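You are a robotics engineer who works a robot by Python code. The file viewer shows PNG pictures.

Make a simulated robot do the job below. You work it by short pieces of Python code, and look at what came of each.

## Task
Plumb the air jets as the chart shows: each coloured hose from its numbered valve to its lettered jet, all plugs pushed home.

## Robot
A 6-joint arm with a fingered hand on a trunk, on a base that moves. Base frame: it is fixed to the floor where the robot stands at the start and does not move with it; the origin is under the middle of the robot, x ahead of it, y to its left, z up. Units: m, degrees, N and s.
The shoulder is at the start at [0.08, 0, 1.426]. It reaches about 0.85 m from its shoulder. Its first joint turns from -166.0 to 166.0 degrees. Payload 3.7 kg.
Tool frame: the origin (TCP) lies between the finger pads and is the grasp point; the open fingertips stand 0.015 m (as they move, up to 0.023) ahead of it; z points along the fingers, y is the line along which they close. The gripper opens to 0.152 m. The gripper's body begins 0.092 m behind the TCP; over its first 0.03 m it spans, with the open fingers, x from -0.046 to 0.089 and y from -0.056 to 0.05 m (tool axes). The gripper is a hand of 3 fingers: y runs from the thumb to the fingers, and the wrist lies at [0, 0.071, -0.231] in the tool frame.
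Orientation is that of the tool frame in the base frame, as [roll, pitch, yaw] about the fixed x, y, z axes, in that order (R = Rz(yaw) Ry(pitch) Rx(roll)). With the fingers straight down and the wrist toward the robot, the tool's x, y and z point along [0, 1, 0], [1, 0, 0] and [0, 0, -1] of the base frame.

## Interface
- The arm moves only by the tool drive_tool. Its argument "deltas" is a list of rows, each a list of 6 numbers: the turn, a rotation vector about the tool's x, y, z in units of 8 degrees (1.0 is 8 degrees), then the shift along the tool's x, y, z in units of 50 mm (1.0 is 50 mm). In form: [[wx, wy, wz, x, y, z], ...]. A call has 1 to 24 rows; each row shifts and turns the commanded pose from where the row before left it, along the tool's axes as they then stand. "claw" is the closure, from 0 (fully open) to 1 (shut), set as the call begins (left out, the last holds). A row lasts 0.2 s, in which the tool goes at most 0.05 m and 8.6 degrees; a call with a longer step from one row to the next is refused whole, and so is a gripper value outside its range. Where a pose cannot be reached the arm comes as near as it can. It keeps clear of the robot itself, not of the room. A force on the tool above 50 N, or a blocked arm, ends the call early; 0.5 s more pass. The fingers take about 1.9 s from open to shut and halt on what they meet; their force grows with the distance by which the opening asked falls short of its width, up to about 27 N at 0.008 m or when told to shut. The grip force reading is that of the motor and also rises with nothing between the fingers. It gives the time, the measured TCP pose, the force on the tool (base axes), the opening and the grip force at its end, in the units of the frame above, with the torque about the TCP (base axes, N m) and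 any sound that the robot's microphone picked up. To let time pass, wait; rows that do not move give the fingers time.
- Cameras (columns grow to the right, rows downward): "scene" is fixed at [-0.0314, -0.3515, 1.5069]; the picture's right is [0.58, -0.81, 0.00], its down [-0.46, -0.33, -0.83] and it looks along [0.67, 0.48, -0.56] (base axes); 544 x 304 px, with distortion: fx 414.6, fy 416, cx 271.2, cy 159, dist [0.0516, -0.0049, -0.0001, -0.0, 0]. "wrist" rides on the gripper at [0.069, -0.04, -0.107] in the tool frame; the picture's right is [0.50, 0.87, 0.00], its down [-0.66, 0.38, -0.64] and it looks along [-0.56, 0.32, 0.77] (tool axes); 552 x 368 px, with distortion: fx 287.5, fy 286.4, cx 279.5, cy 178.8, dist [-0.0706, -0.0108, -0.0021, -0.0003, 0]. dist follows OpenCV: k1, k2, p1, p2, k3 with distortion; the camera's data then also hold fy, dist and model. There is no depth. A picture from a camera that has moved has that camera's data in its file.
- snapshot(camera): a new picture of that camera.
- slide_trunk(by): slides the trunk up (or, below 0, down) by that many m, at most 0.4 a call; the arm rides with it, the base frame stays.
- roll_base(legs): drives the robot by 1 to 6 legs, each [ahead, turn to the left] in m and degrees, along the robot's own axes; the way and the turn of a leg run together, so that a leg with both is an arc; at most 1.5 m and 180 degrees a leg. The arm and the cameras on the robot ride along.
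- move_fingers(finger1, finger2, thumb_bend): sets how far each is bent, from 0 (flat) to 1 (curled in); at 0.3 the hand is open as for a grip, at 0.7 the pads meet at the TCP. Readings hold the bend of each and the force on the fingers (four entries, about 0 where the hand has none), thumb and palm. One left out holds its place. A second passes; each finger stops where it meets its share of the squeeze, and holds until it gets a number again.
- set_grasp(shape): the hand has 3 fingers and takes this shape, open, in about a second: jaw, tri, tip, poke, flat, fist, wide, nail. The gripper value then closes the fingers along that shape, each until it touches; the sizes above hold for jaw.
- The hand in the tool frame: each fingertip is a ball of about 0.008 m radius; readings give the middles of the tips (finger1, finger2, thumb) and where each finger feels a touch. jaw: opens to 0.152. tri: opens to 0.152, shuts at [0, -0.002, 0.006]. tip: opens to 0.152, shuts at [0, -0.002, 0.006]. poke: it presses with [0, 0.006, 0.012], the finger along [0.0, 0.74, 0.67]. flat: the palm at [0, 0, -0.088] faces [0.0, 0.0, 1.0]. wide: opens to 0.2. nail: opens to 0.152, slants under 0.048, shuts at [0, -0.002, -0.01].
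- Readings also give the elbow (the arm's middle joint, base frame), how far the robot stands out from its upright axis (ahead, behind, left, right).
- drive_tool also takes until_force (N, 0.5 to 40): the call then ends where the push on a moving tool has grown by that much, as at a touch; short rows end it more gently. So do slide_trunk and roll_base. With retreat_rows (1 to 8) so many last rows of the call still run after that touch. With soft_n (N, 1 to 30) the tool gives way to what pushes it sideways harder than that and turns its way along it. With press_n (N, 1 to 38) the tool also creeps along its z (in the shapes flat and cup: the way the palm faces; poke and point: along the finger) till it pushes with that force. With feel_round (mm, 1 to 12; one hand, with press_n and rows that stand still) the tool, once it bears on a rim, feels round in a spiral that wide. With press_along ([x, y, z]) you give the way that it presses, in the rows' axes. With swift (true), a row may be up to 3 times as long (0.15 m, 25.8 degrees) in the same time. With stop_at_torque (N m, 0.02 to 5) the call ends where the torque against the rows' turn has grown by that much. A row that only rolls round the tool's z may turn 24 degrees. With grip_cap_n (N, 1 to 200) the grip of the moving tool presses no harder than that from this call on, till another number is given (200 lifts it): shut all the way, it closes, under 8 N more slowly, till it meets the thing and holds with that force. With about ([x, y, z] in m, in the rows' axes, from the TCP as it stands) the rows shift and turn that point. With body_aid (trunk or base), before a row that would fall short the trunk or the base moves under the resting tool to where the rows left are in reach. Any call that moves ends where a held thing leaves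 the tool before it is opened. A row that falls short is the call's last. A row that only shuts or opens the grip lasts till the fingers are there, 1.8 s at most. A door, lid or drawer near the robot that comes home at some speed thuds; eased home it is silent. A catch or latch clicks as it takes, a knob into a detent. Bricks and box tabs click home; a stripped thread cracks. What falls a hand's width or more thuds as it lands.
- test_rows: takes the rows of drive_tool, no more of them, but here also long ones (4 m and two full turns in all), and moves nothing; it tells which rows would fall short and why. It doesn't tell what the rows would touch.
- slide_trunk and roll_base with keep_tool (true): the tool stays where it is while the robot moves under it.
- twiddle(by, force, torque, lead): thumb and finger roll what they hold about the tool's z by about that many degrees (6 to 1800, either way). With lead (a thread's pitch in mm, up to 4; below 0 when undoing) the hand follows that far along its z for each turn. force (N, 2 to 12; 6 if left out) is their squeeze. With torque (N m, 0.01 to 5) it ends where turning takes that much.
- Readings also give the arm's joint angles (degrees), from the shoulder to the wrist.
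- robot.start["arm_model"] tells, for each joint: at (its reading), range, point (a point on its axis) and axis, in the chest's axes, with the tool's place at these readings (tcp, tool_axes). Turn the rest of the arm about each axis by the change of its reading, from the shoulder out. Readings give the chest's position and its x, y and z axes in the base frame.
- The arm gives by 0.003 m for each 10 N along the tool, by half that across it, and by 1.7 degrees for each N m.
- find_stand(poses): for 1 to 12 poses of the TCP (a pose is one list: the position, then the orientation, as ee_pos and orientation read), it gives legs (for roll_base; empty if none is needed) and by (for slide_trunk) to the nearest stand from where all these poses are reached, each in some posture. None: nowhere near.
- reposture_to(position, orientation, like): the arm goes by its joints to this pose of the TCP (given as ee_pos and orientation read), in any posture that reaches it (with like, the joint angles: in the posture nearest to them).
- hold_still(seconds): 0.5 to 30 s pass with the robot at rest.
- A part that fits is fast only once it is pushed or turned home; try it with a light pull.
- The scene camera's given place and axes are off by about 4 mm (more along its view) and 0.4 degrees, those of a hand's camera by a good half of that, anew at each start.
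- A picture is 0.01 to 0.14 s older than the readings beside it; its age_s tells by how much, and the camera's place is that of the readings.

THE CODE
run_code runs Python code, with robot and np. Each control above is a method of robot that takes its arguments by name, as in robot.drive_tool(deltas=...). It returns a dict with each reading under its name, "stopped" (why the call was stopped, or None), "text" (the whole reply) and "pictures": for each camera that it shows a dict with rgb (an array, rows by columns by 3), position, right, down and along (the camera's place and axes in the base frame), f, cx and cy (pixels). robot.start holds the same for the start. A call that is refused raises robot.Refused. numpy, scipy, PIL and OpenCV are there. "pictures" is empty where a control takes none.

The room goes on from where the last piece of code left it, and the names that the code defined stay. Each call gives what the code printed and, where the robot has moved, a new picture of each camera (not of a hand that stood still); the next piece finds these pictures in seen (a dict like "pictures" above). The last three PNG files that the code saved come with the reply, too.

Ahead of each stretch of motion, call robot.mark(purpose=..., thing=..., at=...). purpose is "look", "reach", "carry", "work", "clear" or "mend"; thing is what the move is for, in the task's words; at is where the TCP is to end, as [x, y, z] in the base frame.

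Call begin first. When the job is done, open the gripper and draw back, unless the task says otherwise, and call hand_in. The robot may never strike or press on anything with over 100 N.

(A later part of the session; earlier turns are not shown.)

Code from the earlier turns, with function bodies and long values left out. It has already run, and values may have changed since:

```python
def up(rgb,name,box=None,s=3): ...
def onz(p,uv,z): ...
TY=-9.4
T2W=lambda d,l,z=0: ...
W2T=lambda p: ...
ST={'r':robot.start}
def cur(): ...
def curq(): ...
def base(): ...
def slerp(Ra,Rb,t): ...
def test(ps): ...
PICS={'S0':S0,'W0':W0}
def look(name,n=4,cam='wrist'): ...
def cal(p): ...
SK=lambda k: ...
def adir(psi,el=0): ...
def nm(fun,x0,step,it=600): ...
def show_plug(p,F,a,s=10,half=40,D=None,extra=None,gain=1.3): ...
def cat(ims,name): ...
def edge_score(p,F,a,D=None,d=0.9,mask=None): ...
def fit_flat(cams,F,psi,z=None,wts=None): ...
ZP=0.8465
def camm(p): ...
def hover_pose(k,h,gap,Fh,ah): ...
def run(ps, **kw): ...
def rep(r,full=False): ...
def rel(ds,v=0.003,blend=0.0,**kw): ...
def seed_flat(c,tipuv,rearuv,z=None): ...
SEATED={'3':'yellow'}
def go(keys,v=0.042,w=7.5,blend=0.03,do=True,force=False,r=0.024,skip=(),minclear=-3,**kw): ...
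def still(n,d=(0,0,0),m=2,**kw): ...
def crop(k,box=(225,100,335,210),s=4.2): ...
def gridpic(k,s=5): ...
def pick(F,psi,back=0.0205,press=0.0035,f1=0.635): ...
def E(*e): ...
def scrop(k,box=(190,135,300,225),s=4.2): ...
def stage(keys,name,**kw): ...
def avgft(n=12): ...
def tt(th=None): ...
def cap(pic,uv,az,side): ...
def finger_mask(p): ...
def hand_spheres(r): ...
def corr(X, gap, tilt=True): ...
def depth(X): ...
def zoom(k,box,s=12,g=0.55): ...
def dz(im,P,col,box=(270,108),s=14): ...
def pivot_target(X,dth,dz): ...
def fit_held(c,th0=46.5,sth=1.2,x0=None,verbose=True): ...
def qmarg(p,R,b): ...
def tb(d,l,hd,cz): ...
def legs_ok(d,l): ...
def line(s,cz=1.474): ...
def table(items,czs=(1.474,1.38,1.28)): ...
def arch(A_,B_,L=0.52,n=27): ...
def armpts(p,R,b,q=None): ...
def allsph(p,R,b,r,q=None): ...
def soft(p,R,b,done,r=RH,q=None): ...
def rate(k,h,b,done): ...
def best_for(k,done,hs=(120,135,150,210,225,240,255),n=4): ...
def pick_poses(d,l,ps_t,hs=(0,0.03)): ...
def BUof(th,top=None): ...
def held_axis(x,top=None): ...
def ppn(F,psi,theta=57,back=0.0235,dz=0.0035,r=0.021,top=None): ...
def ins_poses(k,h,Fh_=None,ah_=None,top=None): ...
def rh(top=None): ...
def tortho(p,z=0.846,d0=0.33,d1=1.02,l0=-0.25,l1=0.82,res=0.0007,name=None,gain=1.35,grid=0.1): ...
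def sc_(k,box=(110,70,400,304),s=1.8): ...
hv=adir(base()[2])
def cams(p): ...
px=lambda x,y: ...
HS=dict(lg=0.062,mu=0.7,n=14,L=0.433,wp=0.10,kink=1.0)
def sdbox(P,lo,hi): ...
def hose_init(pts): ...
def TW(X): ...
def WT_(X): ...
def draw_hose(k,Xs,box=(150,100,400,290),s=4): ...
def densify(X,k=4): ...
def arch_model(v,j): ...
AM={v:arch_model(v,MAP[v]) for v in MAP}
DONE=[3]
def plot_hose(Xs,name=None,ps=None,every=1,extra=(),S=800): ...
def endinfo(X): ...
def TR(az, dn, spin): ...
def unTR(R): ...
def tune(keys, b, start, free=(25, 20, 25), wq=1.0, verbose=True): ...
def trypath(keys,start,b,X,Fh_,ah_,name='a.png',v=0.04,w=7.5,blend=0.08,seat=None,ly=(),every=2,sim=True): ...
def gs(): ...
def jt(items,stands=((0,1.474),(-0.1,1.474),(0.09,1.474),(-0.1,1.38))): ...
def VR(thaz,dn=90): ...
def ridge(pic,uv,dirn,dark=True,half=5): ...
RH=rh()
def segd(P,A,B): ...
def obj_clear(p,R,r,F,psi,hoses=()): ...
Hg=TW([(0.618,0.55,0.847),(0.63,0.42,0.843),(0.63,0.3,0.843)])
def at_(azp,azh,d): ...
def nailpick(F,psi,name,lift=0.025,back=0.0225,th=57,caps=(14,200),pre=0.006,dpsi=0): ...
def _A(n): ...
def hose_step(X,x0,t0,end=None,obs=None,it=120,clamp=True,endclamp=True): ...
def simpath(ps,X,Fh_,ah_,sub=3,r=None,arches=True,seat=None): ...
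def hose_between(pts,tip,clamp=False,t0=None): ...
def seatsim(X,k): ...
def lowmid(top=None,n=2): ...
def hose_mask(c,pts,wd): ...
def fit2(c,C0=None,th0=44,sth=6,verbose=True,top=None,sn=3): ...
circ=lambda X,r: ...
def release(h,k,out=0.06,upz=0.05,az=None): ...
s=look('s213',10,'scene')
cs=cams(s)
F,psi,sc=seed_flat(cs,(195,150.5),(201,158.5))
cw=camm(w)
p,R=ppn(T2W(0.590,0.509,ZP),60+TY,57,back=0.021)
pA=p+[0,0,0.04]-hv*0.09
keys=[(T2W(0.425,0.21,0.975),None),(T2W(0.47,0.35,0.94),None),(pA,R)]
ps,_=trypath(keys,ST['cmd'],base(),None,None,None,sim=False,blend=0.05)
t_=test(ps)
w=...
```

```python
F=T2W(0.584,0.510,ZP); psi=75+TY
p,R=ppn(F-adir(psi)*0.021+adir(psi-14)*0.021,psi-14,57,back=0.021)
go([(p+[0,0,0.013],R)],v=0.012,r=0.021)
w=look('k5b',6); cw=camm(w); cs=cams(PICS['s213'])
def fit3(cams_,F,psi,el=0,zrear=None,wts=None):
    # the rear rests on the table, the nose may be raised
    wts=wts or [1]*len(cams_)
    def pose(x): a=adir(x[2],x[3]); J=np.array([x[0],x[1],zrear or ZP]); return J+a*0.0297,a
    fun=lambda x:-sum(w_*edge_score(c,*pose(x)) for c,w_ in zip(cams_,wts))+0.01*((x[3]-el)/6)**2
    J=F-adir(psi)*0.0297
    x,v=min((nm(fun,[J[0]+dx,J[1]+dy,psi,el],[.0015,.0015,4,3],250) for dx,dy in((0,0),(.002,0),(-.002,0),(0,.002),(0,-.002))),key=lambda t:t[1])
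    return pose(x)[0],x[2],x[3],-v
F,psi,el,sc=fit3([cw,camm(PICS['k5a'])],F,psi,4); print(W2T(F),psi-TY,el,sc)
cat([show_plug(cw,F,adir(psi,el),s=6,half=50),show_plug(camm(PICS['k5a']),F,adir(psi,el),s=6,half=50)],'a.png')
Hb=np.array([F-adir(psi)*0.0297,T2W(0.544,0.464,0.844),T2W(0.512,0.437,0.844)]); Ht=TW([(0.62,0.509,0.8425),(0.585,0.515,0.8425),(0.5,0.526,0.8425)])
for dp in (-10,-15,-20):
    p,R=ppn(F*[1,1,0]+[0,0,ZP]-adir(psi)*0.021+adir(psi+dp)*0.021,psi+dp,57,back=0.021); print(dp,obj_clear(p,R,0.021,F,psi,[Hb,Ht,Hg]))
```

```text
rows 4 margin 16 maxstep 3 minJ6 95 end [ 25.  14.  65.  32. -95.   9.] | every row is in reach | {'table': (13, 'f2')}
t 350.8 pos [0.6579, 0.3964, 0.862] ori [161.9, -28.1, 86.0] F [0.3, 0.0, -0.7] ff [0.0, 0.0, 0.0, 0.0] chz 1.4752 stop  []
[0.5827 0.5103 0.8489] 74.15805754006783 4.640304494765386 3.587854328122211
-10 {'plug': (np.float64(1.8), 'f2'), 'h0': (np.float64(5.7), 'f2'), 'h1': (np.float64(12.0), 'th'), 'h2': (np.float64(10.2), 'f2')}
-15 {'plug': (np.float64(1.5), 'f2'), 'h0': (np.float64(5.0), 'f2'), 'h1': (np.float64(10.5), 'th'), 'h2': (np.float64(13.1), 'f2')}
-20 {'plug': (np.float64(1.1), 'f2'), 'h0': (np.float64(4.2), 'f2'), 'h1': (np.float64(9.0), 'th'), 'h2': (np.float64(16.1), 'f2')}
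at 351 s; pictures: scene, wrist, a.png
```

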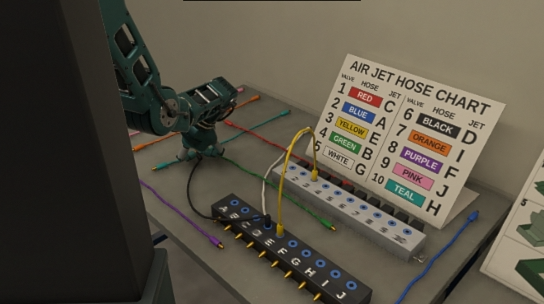

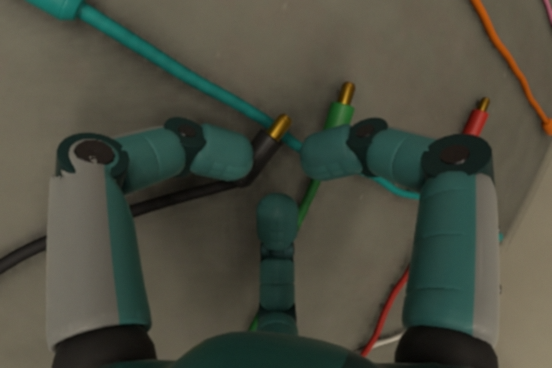

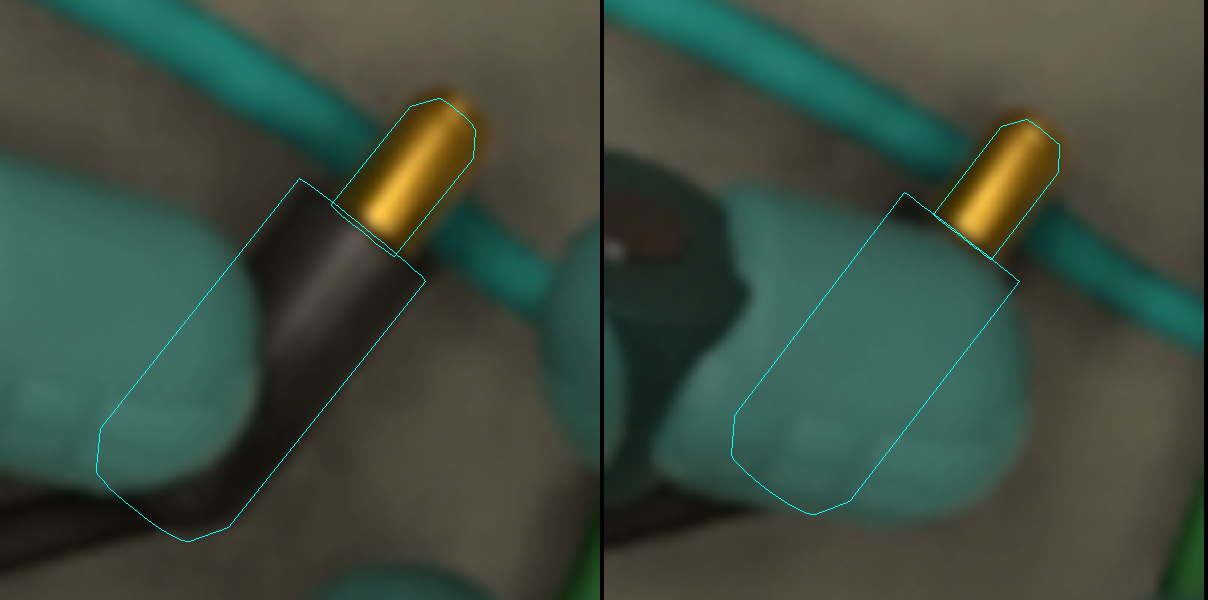

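```python
Ff=F.copy(); Ff[2]=ZP
w=nailpick(Ff,psi,'k6',back=0.021,dpsi=-12,caps=(14,20),lift=0.028)
cw=camm(w); Fh,ah,Ch=fit2(cw,th0=47); pe,Re=cur(); cat([show_plug(cw,pe+Re@Fh,Re@ah,s=6,half=46)],'b.png')
```

```text
rows 7 margin 20 maxstep 1 minJ6 91 end [ 25.  16.  58.  31. -91.   5.] | every row is in reach | {'table': (-8, 'f2')}
t 352.5 pos [0.6548, 0.3985, 0.8469] ori [162.0, -28.1, 87.1] F [-0.1, 0.2, 0.2] ff [0.1, 0.5, 0.3, 0.0] chz 1.4752 stop stopped in row 6: the force on the tool changed by as much a []
rel [-1.5 -0.4 -0.4]
t 354.1 pos [0.6569, 0.3982, 0.8467] ori [161.9, -28.1, 87.2] F [0.1, -0.9, 2.2] ff [6.0, 8.2, 6.3, 0.1] chz 1.4752 stop  ['mean force: [0.21, -0.59, 3.02]']
[6.0, 8.2, 6.3] [[11.4, 7.0, -9.5], [-12.8, 6.8, -11.1], [0.8, -16.4, -10.6]] [[5.5, 5.1, -3.5], [-9.9, 0.1, -4.5], [-3.7, -9.0, -5.5]]
t 355.6 pos [0.656, 0.3982, 0.8597] ori [162.0, -28.2, 87.1] F [0.4, -0.6, 0.0] ff [6.8, 7.2, 8.4, 0.0] chz 1.4752 stop  []
[6.8, 7.2, 8.4] [[10.6, 7.0, -10.2], [-12.8, 6.8, -11.1], [-0.4, -14.5, -10.5]] [[5.9, 5.2, -4.1], [-9.9, 0.1, -5.0], [-4.1, -10.3, -6.5]]
t 357.1 pos [0.6566, 0.3985, 0.8726] ori [162.0, -28.2, 87.1] F [1.0, 0.3, -0.4] ff [9.9, 10.5, 11.9, 0.1] chz 1.4752 stop  []
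[9.9, 10.5, 11.9] [[10.6, 7.0, -10.2], [-12.8, 6.8, -11.1], [-0.4, -14.5, -10.5]] [[6.6, 3.9, -3.0], [-10.1, 0.2, -4.8], [-4.4, -9.7, -6.6]]
back 15.3 theta 52.3 ntilt -1.7 seat -1.1 0.7 sc 1.41 tip [11.4  8.  10.7]
at 357 s; pictures: scene, wrist, a.png, b.png
```

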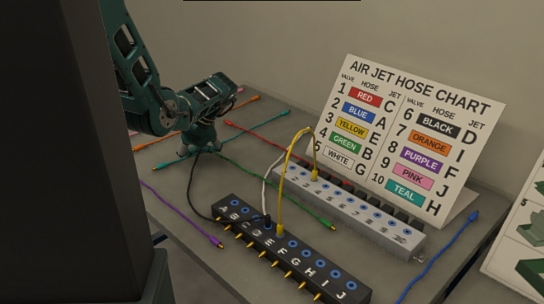

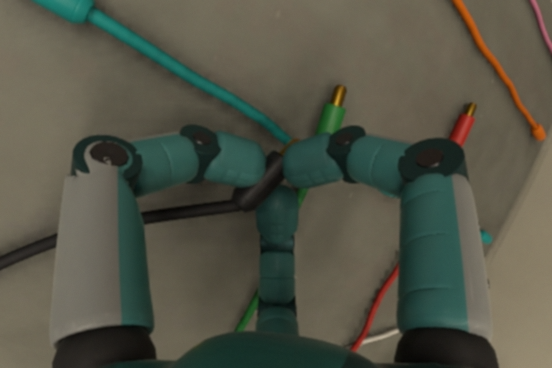

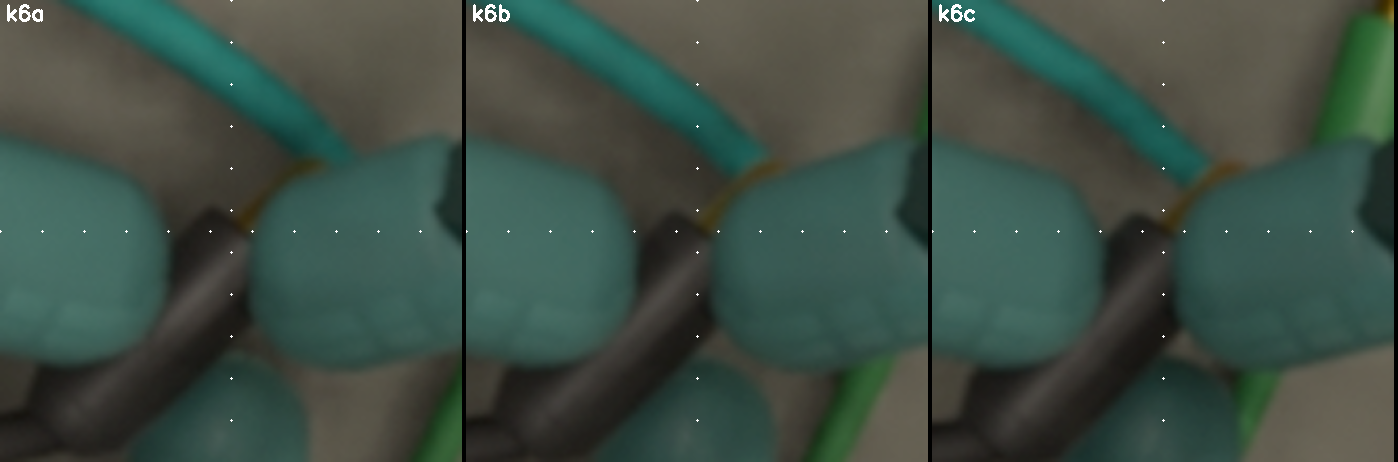

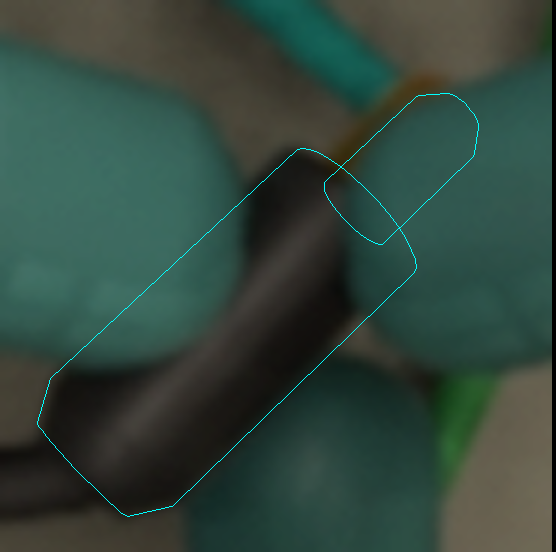

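```python
robot.mark(purpose='mend',thing='black hose, regrip the loose plug',at=[float(x) for x in cur()[0]-adir(62+TY)*0.03-[0,0,0.026]])
pc,Rc0=ST['cmd']; pt=pc-adir(62+TY)*0.028; pt[2]=0.854
go([(pt,Rc0)],v=0.012,r=RH); 
rel([(0,0,-0.0065)],v=0.003,until_force=2.5); gs()
still(4,claw=0.84,grip_cap_n=200)
w=look('k7a',6); cw=camm(w); pe,Re=cur(); Fw=pe+Re@Fh; Fw[2]=ZP
F,psi,sc=fit_flat([cw],Fw,62+TY); print(W2T(F),psi-TY,sc); print('to go',np.round(WT_(ppn(F,psi,57,back=0.022)[0]-pe)*1e3,1))
cat([show_plug(cw,F,adir(psi),s=6,half=50)],'a.png')
```

```text
rows 5 margin 17 maxstep 1 minJ6 98 end [ 28.  11.  69.  31. -98.   5.] | every row is in reach | {'table': (8, 'f2')}
t 358.6 pos [0.6395, 0.3755, 0.8538] ori [162.0, -28.2, 87.1] F [-0.1, -0.4, -0.7] ff [9.7, 11.3, 13.0, 0.0] chz 1.4752 stop  []
t 359.7 pos [0.6394, 0.3753, 0.8457] ori [162.0, -28.2, 87.1] F [-0.6, 0.9, -0.1] ff [8.8, 11.8, 12.9, 0.1] chz 1.4752 stop  []
[8.8, 11.8, 12.9] [[10.6, 7.0, -10.2], [-12.8, 6.8, -11.1], [-0.4, -14.5, -10.5]] [[4.9, 5.1, -2.9], [-9.9, 0.4, -5.0], [-4.3, -9.9, -5.3]]
t 361.4 pos [0.6395, 0.3754, 0.8461] ori [162.0, -28.1, 87.1] F [0.8, 1.5, 1.1] ff [0.0, 0.6, 0.1, 0.0] chz 1.4752 stop  ['mean force: [0.02, 0.08, 0.35]']
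[0.5723 0.4817 0.8465] 53.435190860991305 1.4161252819860661
to go [-3.4 -1.4  1.2]
at 361 s; pictures: scene, wrist, a.png
```

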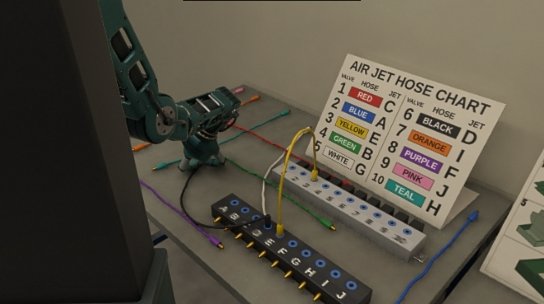

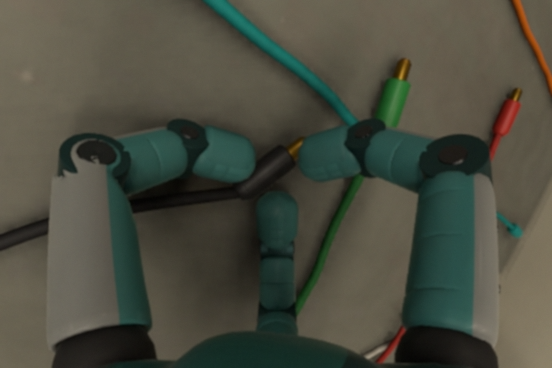

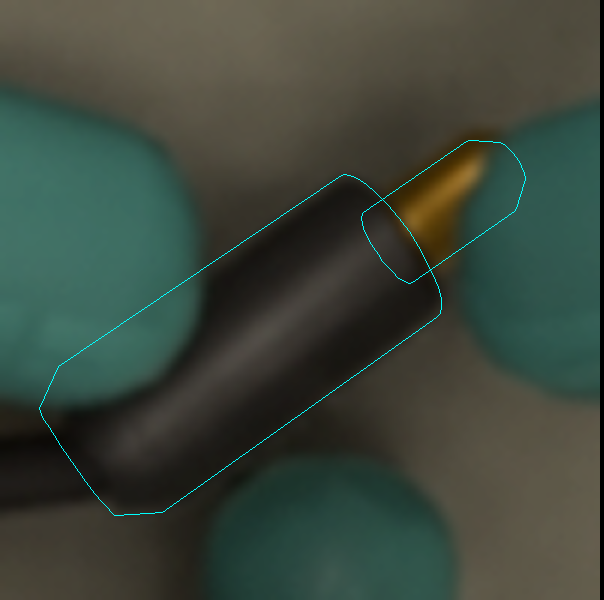

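```python
w=nailpick(F,psi,'k7',back=0.0228,dpsi=2,caps=(14,20),lift=0.028,pre=0.002)
cw=camm(w); Fh,ah,Ch=fit2(cw,th0=47); pe,Re=cur(); cat([show_plug(cw,pe+Re@Fh,Re@ah,s=6,half=46)],'b.png')
```

```text
rows 5 margin 20 maxstep 4 minJ6 92 end [ 27.   9.  69.  32. -92.  10.] | every row is in reach | {'table': (-8, 'f2')}
t 362.8 pos [0.6352, 0.3739, 0.8473] ori [161.9, -28.0, 80.9] F [1.0, 0.2, 2.1] ff [0.0, 0.8, 0.5, 0.0] chz 1.4752 stop stopped in row 4: the force on the tool changed by as much a []
rel [ 0.3 -0.4 -0. ]
t 364.3 pos [0.6347, 0.374, 0.847] ori [161.7, -27.9, 80.9] F [0.4, -0.5, 4.5] ff [5.7, 11.0, 7.9, 0.0] chz 1.4752 stop  ['mean force: [-0.43, -0.62, 4.55]']
[5.7, 11.0, 7.9] [[7.7, 3.7, -14.5], [-12.5, 7.3, -8.7], [-0.2, -14.2, -8.8]] [[0.9, 1.0, -8.6], [-9.8, 1.3, -3.8], [-1.4, -8.2, -2.9]]
t 365.8 pos [0.6339, 0.374, 0.8578] ori [161.9, -28.0, 80.8] F [0.3, -0.1, 0.4] ff [0.0, 0.0, 0.0, 0.1] chz 1.4752 stop  []
[0.0, 0.0, 0.0] [[6.2, 2.6, -10.0], [-9.2, 4.6, -9.3], [0.6, -9.4, -10.1]] []
t 366.5 pos [0.6337, 0.374, 0.8575] ori [162.1, -28.0, 80.7] F [-0.7, 0.2, -0.3] ff [0.0, 0.0, 0.0, 0.1] chz 1.4752 stop stopped in row 1: the held thing left the tool; the commande []
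[0.0, 0.0, 0.0] [[4.1, 2.3, -11.6], [-8.7, 4.0, -11.0], [0.0, -9.4, -12.0]] []
numpy/_core/fromnumeric.py:3860: RuntimeWarning: Mean of empty slice.
  return _methods._mean(a, axis=axis, dtype=dtype,
numpy/_core/_methods.py:144: RuntimeWarning: invalid value encountered in scalar divide
  ret = ret.dtype.type(ret / rcount)
Traceback (most recent call last):
  File "code14", line 33, in <lambda>
    r=minimize(lambda u:fun(x0+u*step),np.zeros(len(x0)),method='Nelder-Mead',options=dict(maxfev=it,xatol=0.01,fatol=1e-5,initial_simplex=np.vstack([np.zeros(len(x0)),np.eye(len(x0))])))
                        ~~~^^^^^^^^^^^
  File "code210", line 14, in fun
    F_,a_,_=ax(x); return -edge_score(c,pe+Re@F_,Re@a_)+0.01*(((x[1]-th0)/sth)**2+(x[2]/sn)**2+(x[3]/0.0008)**2+(x[4]/0.001)**2+((x[0]-0.021)/0.004)**2)
                           ~~~~~~~~~~^^^^^^^^^^^^^^^^^^
  File "code15", line 10, in edge_score
    hb,ht=plug_hulls(p,F,a,D); sc=0
          ~~~~~~~~~~^^^^^^^^^
  File "code38", line 8, in plug_hulls
    uv=proj(p,P); out.append(uv[ConvexHull(uv).vertices])
                                ~~~~~~~~~~^^^^
ValueError: Points cannot contain NaN
at 367 s; pictures: scene, wrist, a.png
```

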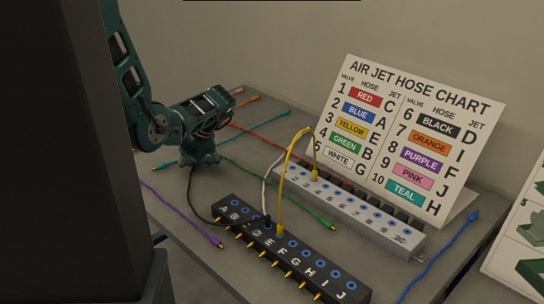

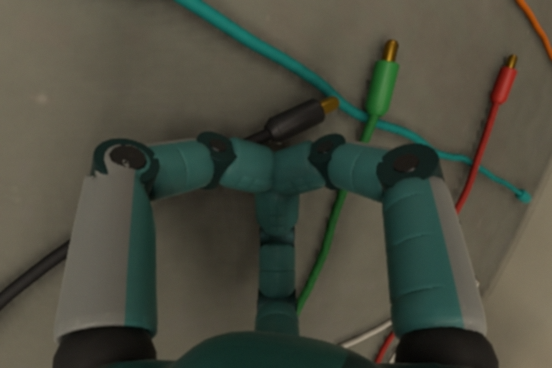

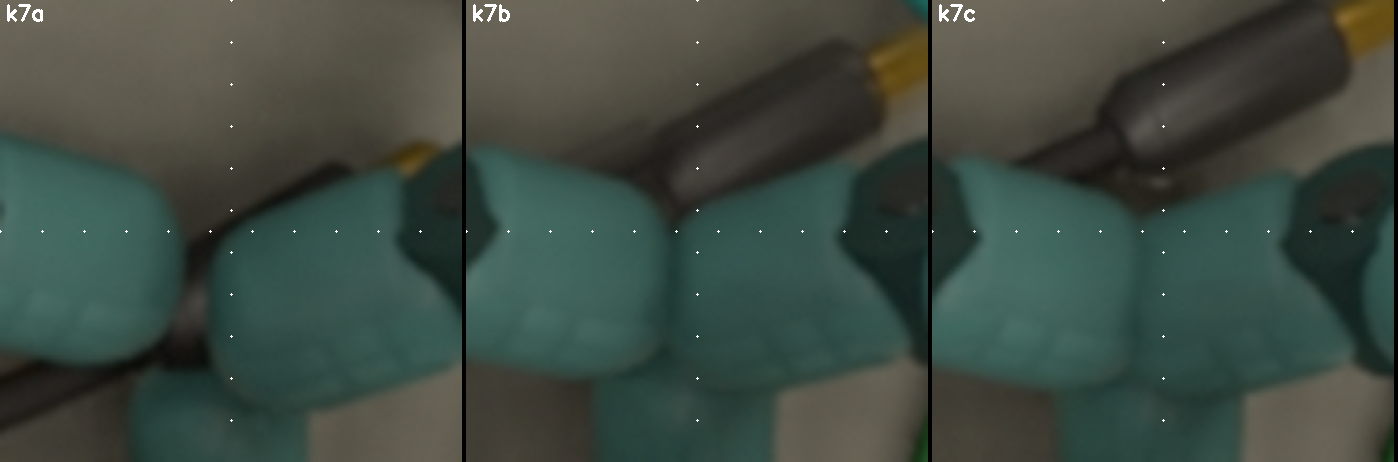

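```python
ST['cmd']=cur(); w=look('k8a',8); cw=camm(w)
F,psi,sc=seed_flat(cw,(338,102),(266,131)); F,psi,el,sc=fit3([cw],F,psi,0); print(W2T(F),psi-TY,el,sc)
cat([show_plug(cw,F,adir(psi,el),s=6,half=55)],'a.png')
tortho(cw,0.844,0.48,0.66,0.40,0.58,0.0003,'b.png',1.8,0.05);
```

```text
[0.5845 0.5053 0.846 ] 38.80808612656352 -0.879136621630419 1.6642088827313912
at 367 s; pictures: a.png, b.png
```

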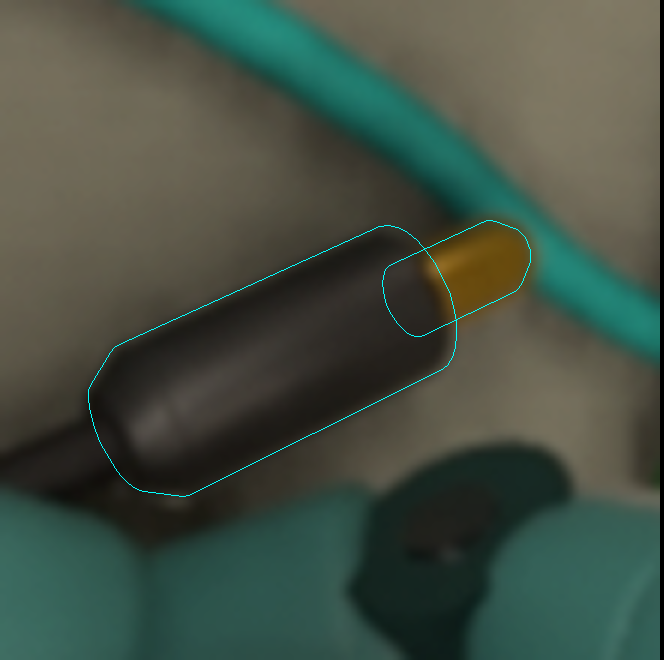

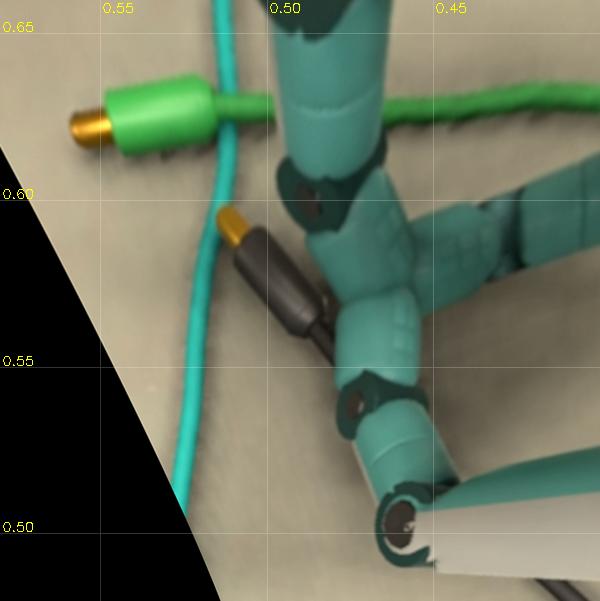

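```python
def nailclose(F,psi,name,back=0.0195,th=57,pre=0.006,dpsi=0,r=0.021):
    p,R=ppn(F-adir(psi)*back+adir(psi+dpsi)*back,psi+dpsi,th,back=back)
    go([(p+[0,0,pre],R),(p-[0,0,.008],R)],v=0.004,minclear=-40,until_force=2.5,r=r,blend=0.001)
    print('rel',np.round(WT_(cur()[0]-p)*1e3,1)); look(name+'0',3)
    still(7,(0,0,-0.0015),claw=1.0,grip_cap_n=9); gs()
    return held(name+'a',55,[crop(name+'0')])
def held(name,th0=47,extra=(),mask=None,sth=6):
    global Fh,ah,Ch
    w=look(name,6); c=camm(w)
    if mask: c=hose_mask(c,*mask)
    Fh,ah,Ch=fit2(c,th0=th0,sth=sth); pe,Re=cur(); cat(list(extra)+[crop(name),show_plug(c,pe+Re@Fh,Re@ah,s=5,half=46,gain=1.5)],'a.png'); return w
Ff=F.copy(); Ff[2]=ZP
p,R=ppn(Ff-adir(psi)*0.0195+adir(psi+7)*0.0195,psi+7,57,back=0.0195); pc,Rc0=ST['cmd']
go([(pc+[0,0,0.008],Rc0),(p+[0,0,0.018],R)],v=0.005,r=0.021,claw=0.832,grip_cap_n=200,blend=0.004)
w=look('k8b',6); cw=camm(w); F,psi,sc=fit_flat([cw],Ff,psi); print(W2T(F),psi-TY,sc)
w=nailclose(F,psi,'k8',dpsi=7)
```

```text
rows 9 margin 18 maxstep 2 minJ6 89 end [ 22.   8.  75.  35. -89.  26.] | every row is in reach | {'table': (13, 'th')}
t 368.6 pos [0.6534, 0.4004, 0.8664] ori [161.9, -28.0, 71.0] F [-1.3, -0.2, -0.7] ff [0.0, 0.0, 0.1, 0.0] chz 1.4752 stop  []
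[0.585  0.5052 0.8465] 38.87616670074286 1.741876187357933
rows 8 margin 27 maxstep 1 minJ6 83 end [ 22.  10.  67.  35. -83.  22.] | every row is in reach | {'table': (-8, 'f2')}
t 370.7 pos [0.6534, 0.3992, 0.8492] ori [162.0, -28.0, 71.0] F [0.1, 0.3, 0.1] ff [0.0, 0.6, 0.5, 0.0] chz 1.4752 stop stopped in row 8: the force on the tool changed by as much a []
rel [ 1.4 -0.8  1.9]
t 372.2 pos [0.6536, 0.3999, 0.8462] ori [161.8, -28.0, 71.2] F [1.1, -0.4, 2.8] ff [7.2, 11.8, 7.3, 0.1] chz 1.4752 stop  ['mean force: [0.54, -0.13, 2.58]']
[7.2, 11.8, 7.3] [[10.8, 5.8, -9.3], [-12.9, 7.4, -9.2], [0.8, -14.8, -10.4]] [[7.7, 0.8, -2.5], [-10.0, 0.6, -4.7], [-5.1, -10.1, -4.8]]
back 16.1 theta 60.7 ntilt 1.4 seat -0.7 0.3 sc 1.19 tip [14.2  7.8  9. ]
at 372 s; pictures: scene, wrist, a.png
```

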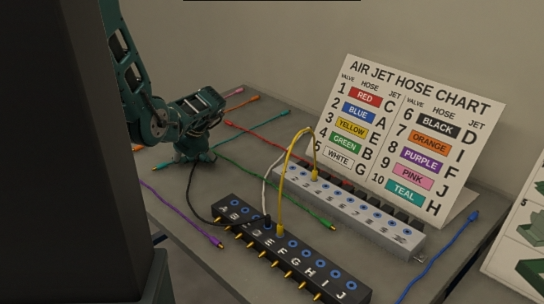

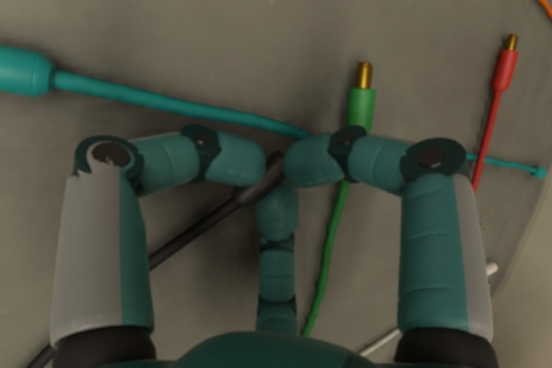

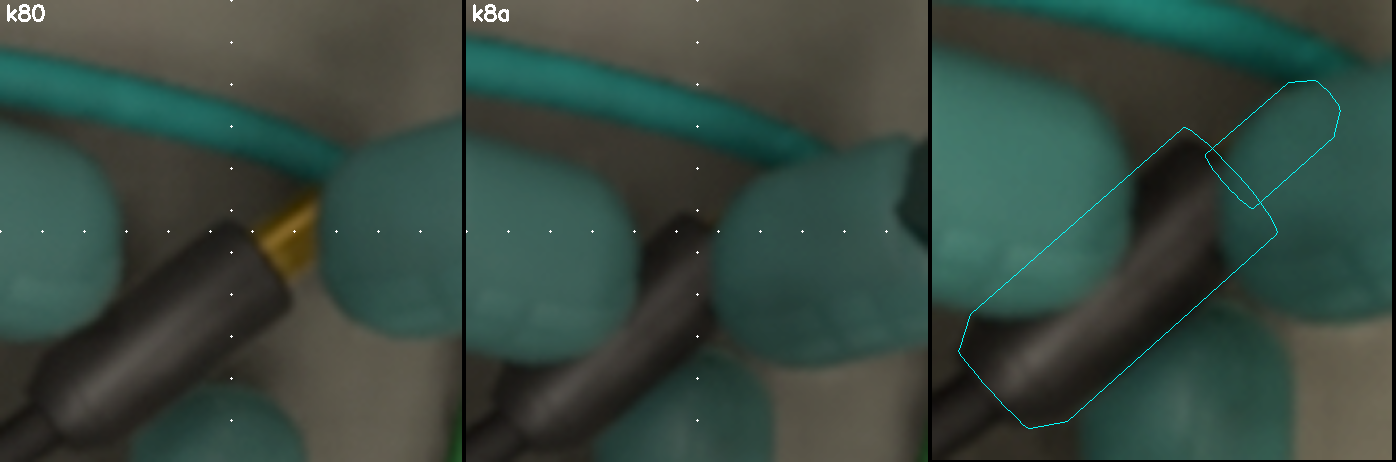

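```python
pc,Rc0=ST['cmd']; a_=adir(psi+7)
run([(pc,Rc0),(pc+[0,0,0.002],Rc0),(pc+[0,0,0.0035],Rc0),(pc+[0,0,0.0035],Rc0)],claw=0.865,grip_cap_n=200)
p2=pc-a_*0.0040
run([(pc+[0,0,0.0035],Rc0),((pc+p2)/2+[0,0,0.0035],Rc0),(p2+[0,0,0.003],Rc0),(p2+[0,0,0.001],Rc0)])
look('k90',4); print(np.round(WT_(cur()[0]-PICS['k80']['ee'][0])*1e3,1))
still(7,(0,0,-0.001),claw=1.0,grip_cap_n=9); gs()
w=held('k9a',55,[crop('k90')])
```

```text
t 373.3 pos [0.6528, 0.3978, 0.8494] ori [161.8, -28.1, 71.2] F [0.6, 0.2, -0.2] ff [0.0, 0.1, 0.1, 0.0] chz 1.4752 stop  []
t 374.3 pos [0.6502, 0.3972, 0.8465] ori [161.7, -28.1, 71.3] F [0.7, 1.1, 2.5] ff [0.1, 1.6, 0.9, 0.0] chz 1.4753 stop  []
[-2.8 -2.5 -2.7]
t 376.3 pos [0.6507, 0.397, 0.8463] ori [161.7, -27.9, 71.2] F [0.4, -1.0, 3.5] ff [5.8, 8.4, 6.5, 0.0] chz 1.4752 stop  ['mean force: [-0.09, -0.26, 3.04]']
[5.8, 8.4, 6.5] [[9.4, 4.7, -13.1], [-13.0, 8.0, -9.7], [0.5, -14.9, -10.3]] [[3.6, 1.6, -6.7], [-10.4, 1.2, -4.6], [-4.2, -10.1, -8.0]]
back 20.5 theta 59.1 ntilt -1.6 seat -0.5 0.5 sc 1.50 tip [16.7 10.9 11. ]
at 376 s; pictures: scene, wrist, a.png
```

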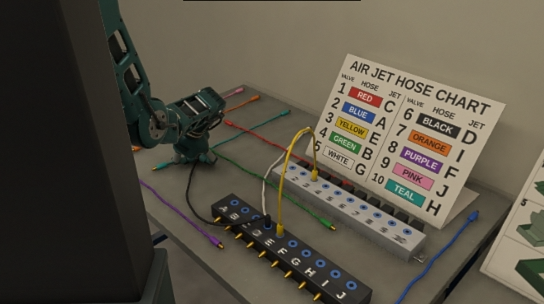

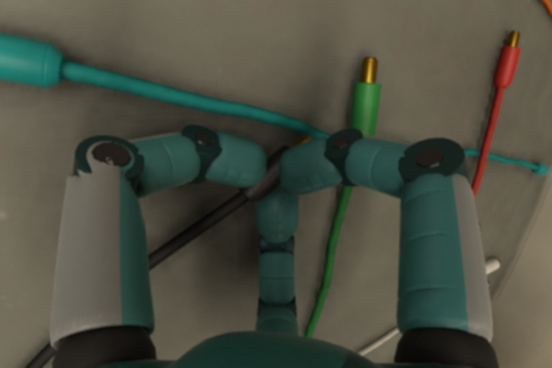

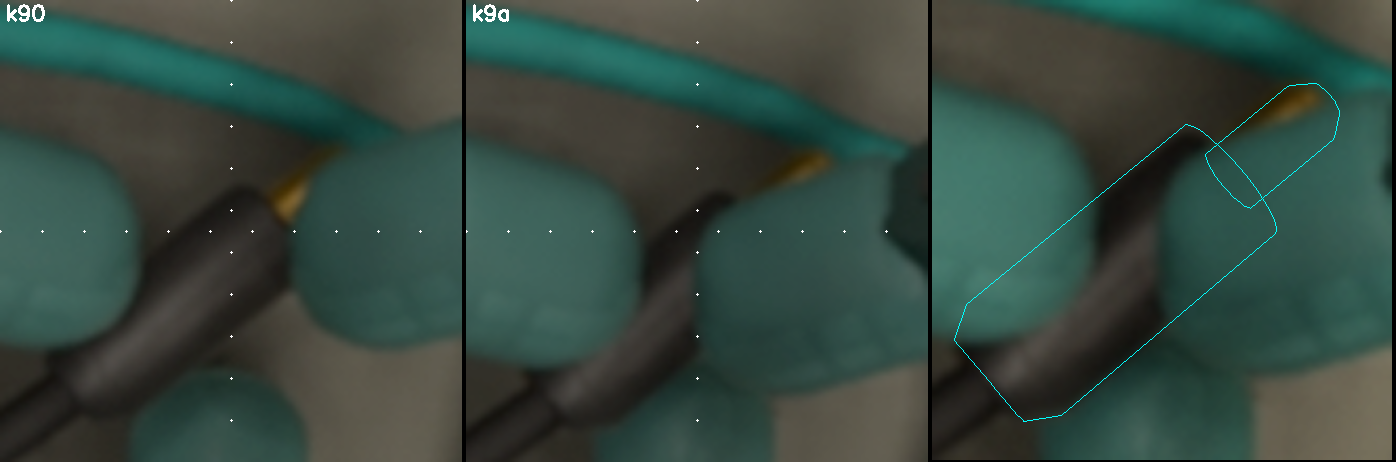

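```python
robot.mark(purpose='carry',thing='black hose, plug for valve 6',at=[float(x) for x in SK('6')+[0,0,0.03]])
rel([(0,0,0.012)],v=0.004,claw=1.0,grip_cap_n=14); gs()
rel([(0,0,0.016)],v=0.004,claw=1.0,grip_cap_n=22); gs()
w=held('k9b',47)
```

```text
t 377.6 pos [0.65, 0.3959, 0.8571] ori [161.7, -28.1, 71.1] F [-0.8, -1.1, 0.0] ff [2.2, 10.9, 9.4, 0.1] chz 1.4752 stop  []
[2.2, 10.9, 9.4] [[9.9, 6.5, -11.7], [-13.0, 8.0, -9.7], [0.3, -13.2, -11.1]] [[4.8, 2.0, -4.1], [-11.0, 1.3, -4.7], [-3.7, -9.0, -6.1]]
t 379.1 pos [0.6492, 0.3972, 0.8725] ori [161.7, -28.1, 71.1] F [0.6, 0.2, -0.1] ff [5.2, 16.1, 14.5, 0.0] chz 1.4752 stop  []
[5.2, 16.1, 14.5] [[8.4, 4.4, -12.4], [-13.0, 8.1, -11.3], [0.3, -13.2, -11.1]] [[3.9, 0.6, -5.4], [-11.0, 1.4, -4.9], [-4.1, -9.0, -6.3]]
back 20.3 theta 46.0 ntilt 0.1 seat -0.5 0.4 sc 1.70 tip [12.9  8.5 16.9]
at 379 s; pictures: scene, wrist, a.png
```

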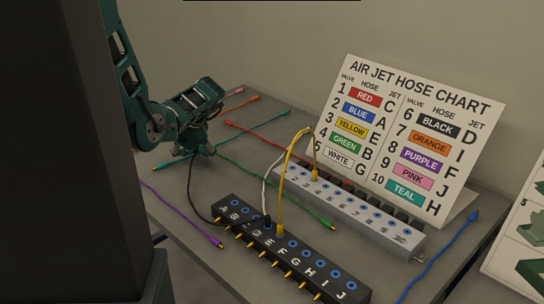

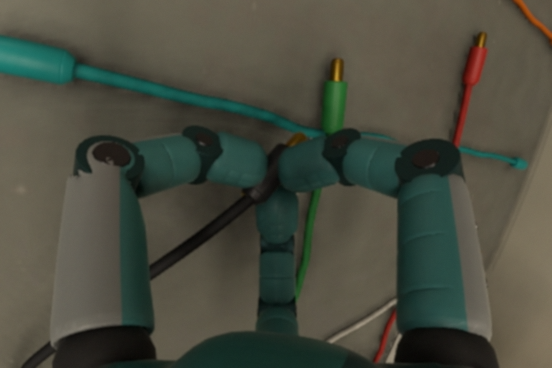

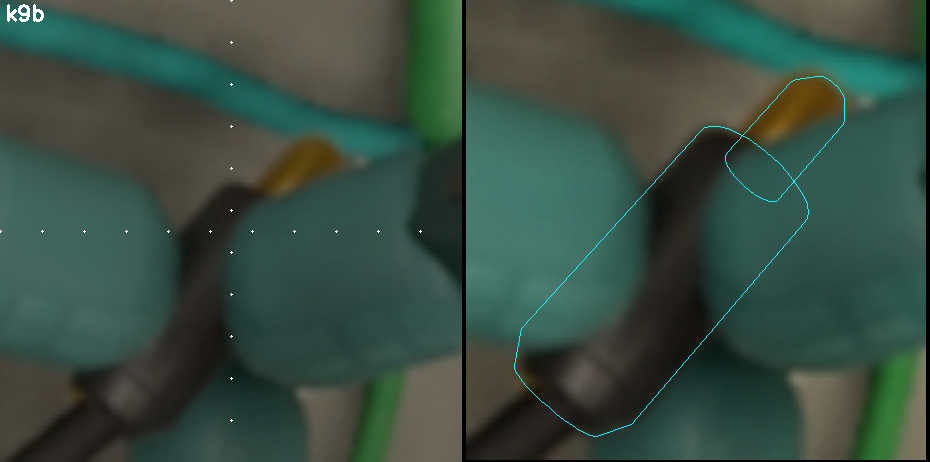

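```python
def simpath(ps,X,Fh_,ah_,sub=3,r=None,arches=True,seat=None):
    out=[]; AO=np.vstack([densify(AM[v],3) for v in DONE]+[np.array([WT_(SK(k))+[0,0,z_] for z_ in (0.005,0.015,0.025)]) for k in SEATED if k!=seat]); N_,C0_,Rr0=hand_spheres(r or RH); Jt=Fh_-ah_*0.0297
    fi=np.array([n in('f1','f2','th') for n in N_]); C0_=np.vstack([C0_,(C0_[fi][1:]+C0_[fi][:-1])[np.linalg.norm(np.diff(C0_[fi],axis=0),axis=1)<0.03]/2]); Rr0=np.r_[Rr0,np.full(len(C0_)-len(Rr0),0.0095)]
    for i in range(len(ps)-1):
        for u in np.linspace(0,1,sub+1)[1:]:
            p_=ps[i][0]+(ps[i+1][0]-ps[i][0])*u; R_=slerp(ps[i][1],ps[i+1][1],u)
            x0=WT_(p_+R_@Jt); t0=WT_(-R_@ah_); C_=WT_(p_+C0_@R_.T); Rr_=Rr0
            if arches: C_=np.vstack([C_,AO]); Rr_=np.r_[Rr_,np.full(len(AO),0.007)]
            X=X.copy(); X[1]+=x0-X[0]
            if seat is None: X=hose_step(X,x0,t0,obs=(C_,Rr_),it=150,clamp=False)
            else: s_=WT_(SK(seat)); X=hose_step(X,x0,t0,end=(s_+[0,0,0.0297],s_-[0,0,0.0103]),obs=(C_,Rr_),it=200,clamp=False,endclamp=HS.get('seatclamp',False))
        out.append(X)
    return out
pc,Rc0=ST['cmd']; b1=base(); x0=WT_(pc+Rc0@(Fh-ah*0.0297)); sD=WT_(SK('D'))
X7=hose_between([x0,(0.47,0.40,0.846),(0.44,0.30,0.85),(0.46,0.2,0.88),sD+[0,0,0.0297]],sD-[0,0,0.0103])
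p6,R6=hover_pose('6',226,0.022,Fh,ah); print(unTR(Rc0),unTR(R6),qmarg(p6,R6,b1))
k2=tune([((0.61,0.36,1.02),30,42,-105),((0.62,0.19,1.15),15,22,-50),((0.65,0.05,1.11),25,25,15),((0.68,0.03,1.0),40,38,50),(p6,R6)],b1,ST['cmd'])
ps2,Xs2=trypath(k2,ST['cmd'],b1,X7,Fh,ah,'a.png',blend=0.05,v=0.035,w=7,seat='D',ly=('green','white','purple'),every=3); print(test(ps2))
```

```text
[  45.9   57.  -120. ] [46.  44.  60.2] (np.float64(17.141075583904733), array([ 92.6697,  23.2039,  47.4029,  81.9528, -53.7219, 119.4172]))
(0.61, 0.36, 1.02) [  28.   44. -100.] 15
(0.62, 0.19, 1.15) [ 15.  22. -50.] 19
(0.65, 0.05, 1.11) [25. 25. 15.] 17
(0.68, 0.03, 1.0) [37. 40. 51.] 16
rows 33 margin 15 maxstep 11 minJ6 54 end [ 93.  23.  47.  82. -54. 119.]
marg [23, 22, 20, 17, 15, 14, 14, 14, 13, 13, 14, 14, 15, 16, 17, 18, 18, 19, 19, 19, 18, 18, 18, 17, 17, 16, 16, 16, 16, 16, 16, 16, 16, 17]
soft [-100, -100, -100, -100, -100, -100, -100, -100, -100, -100, -100, -100, -93, -83, -73, -63, -55, -47, -40, -34, -30, -29, -30, -33, -35, -38, -40, -42, -46, -53, -61, -72, -76, -75]
{'valves': (23, 'f1')}
every row is in reach
fingertips at the last pose, as now bent (base frame): [[0.685, -0.071, 0.918], [0.687, -0.052, 0.93], [0.702, -0.073, 0.93]]
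at 379 s; pictures: scene, wrist, a.png
```

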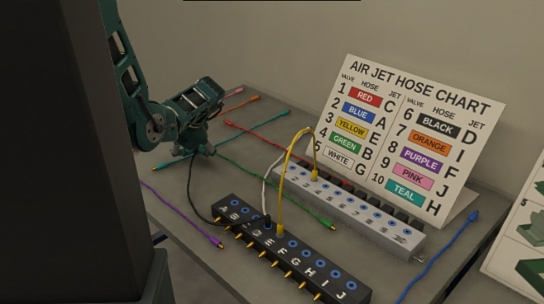

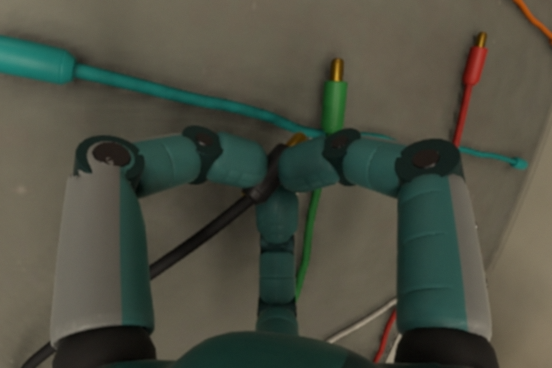

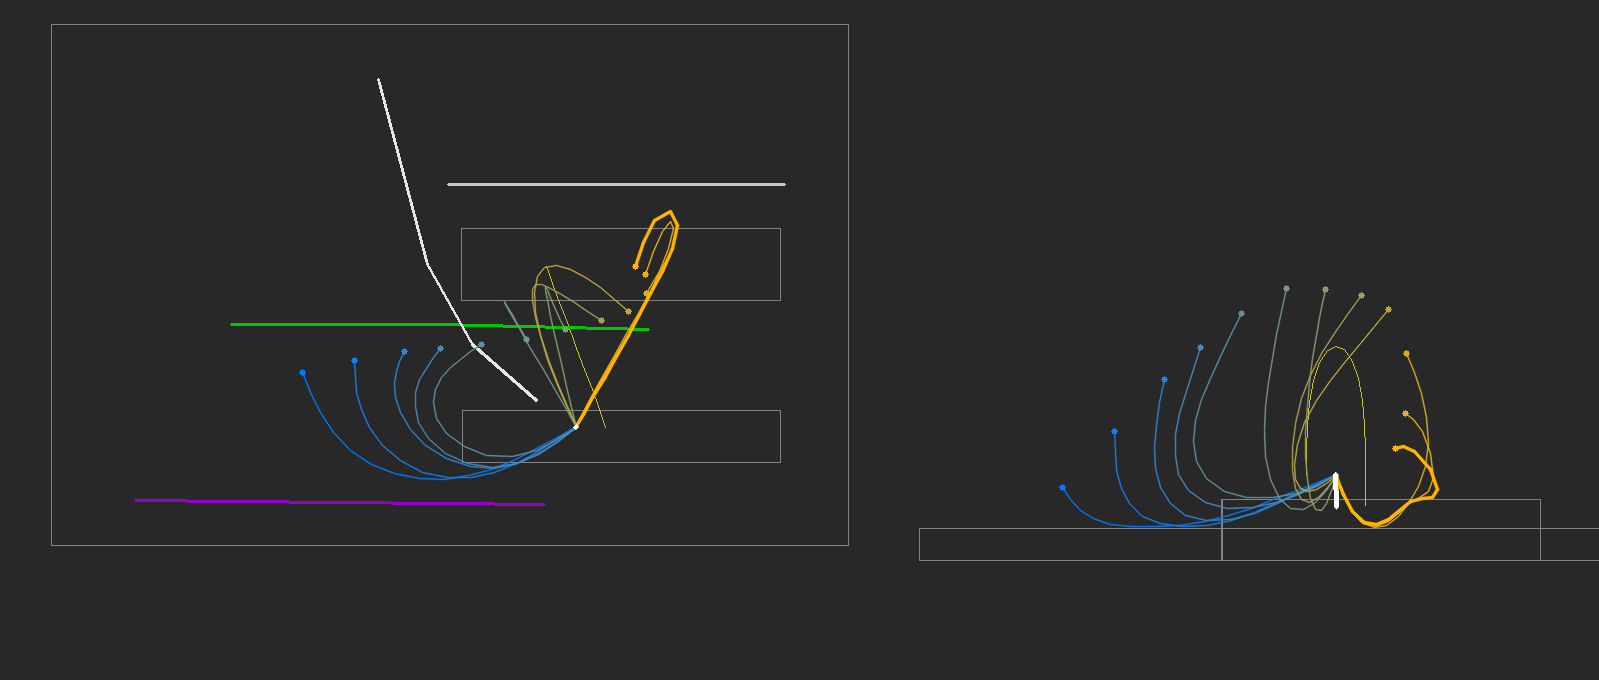

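```python
k2=tune([((0.60,0.36,1.02),28,44,-100),((0.59,0.19,1.15),15,22,-50),((0.60,0.03,1.11),25,25,15),((0.67,0.025,1.0),37,40,51),(p6,R6)],b1,ST['cmd'],verbose=False)
ps2,_=trypath(k2,ST['cmd'],b1,X7,Fh,ah,None,blend=0.05,v=0.036,w=7.2,sim=False); t_=test(ps2); print(t_[:100])
if t_.startswith('every'):
    run(ps2); gs()
    s=look('s214',4,'scene'); w=held('k9c',45)
    up(s['rgb'],'b.png',(180,90,400,290),4.5)
```

```text
rows 32 margin 15 maxstep 13 minJ6 54 end [ 93.  23.  47.  82. -54. 119.]
marg [23, 22, 20, 17, 15, 14, 14, 13, 13, 13, 14, 15, 16, 18, 19, 20, 20, 20, 20, 20, 19, 19, 18, 17, 16, 16, 15, 15, 15, 16, 16, 16, 17]
soft [-100, -100, -100, -100, -100, -100, -100, -100, -100, -100, -100, -100, -97, -88, -77, -67, -58, -49, -42, -37, -36, -40, -44, -48, -51, -50, -45, -46, -53, -62, -73, -77, -75]
{'valves': (23, 'f1')}
every row is in reach
fingertips at the last pose, as now bent (base frame): [[0.685, -0.071, 0.918]
t 383.0 pos [0.6101, 0.0634, 1.1384] ori [-120.8, -38.7, -65.1] F [0.3, -0.4, 0.3] ff [4.0, 17.7, 16.8, 0.0] chz 1.4752 stop  []
t 386.8 pos [0.6983, -0.0638, 0.9175] ori [-152.7, 38.5, -103.9] F [-0.2, -0.2, 0.1] ff [1.1, 16.4, 16.3, 0.1] chz 1.4752 stop  []
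[1.1, 16.4, 16.3] [[8.7, 5.1, -10.5], [-13.0, 7.4, -11.4], [0.3, -13.2, -11.1]] [[4.9, 1.5, -3.7], [-10.0, 0.4, -6.1], [-4.5, -9.6, -8.8]]
back 21.4 theta 35.0 ntilt 1.5 seat -1.6 1.2 sc 1.50 tip [10.   6.7 20.7]
at 387 s; pictures: scene, wrist, a.png, b.png
```

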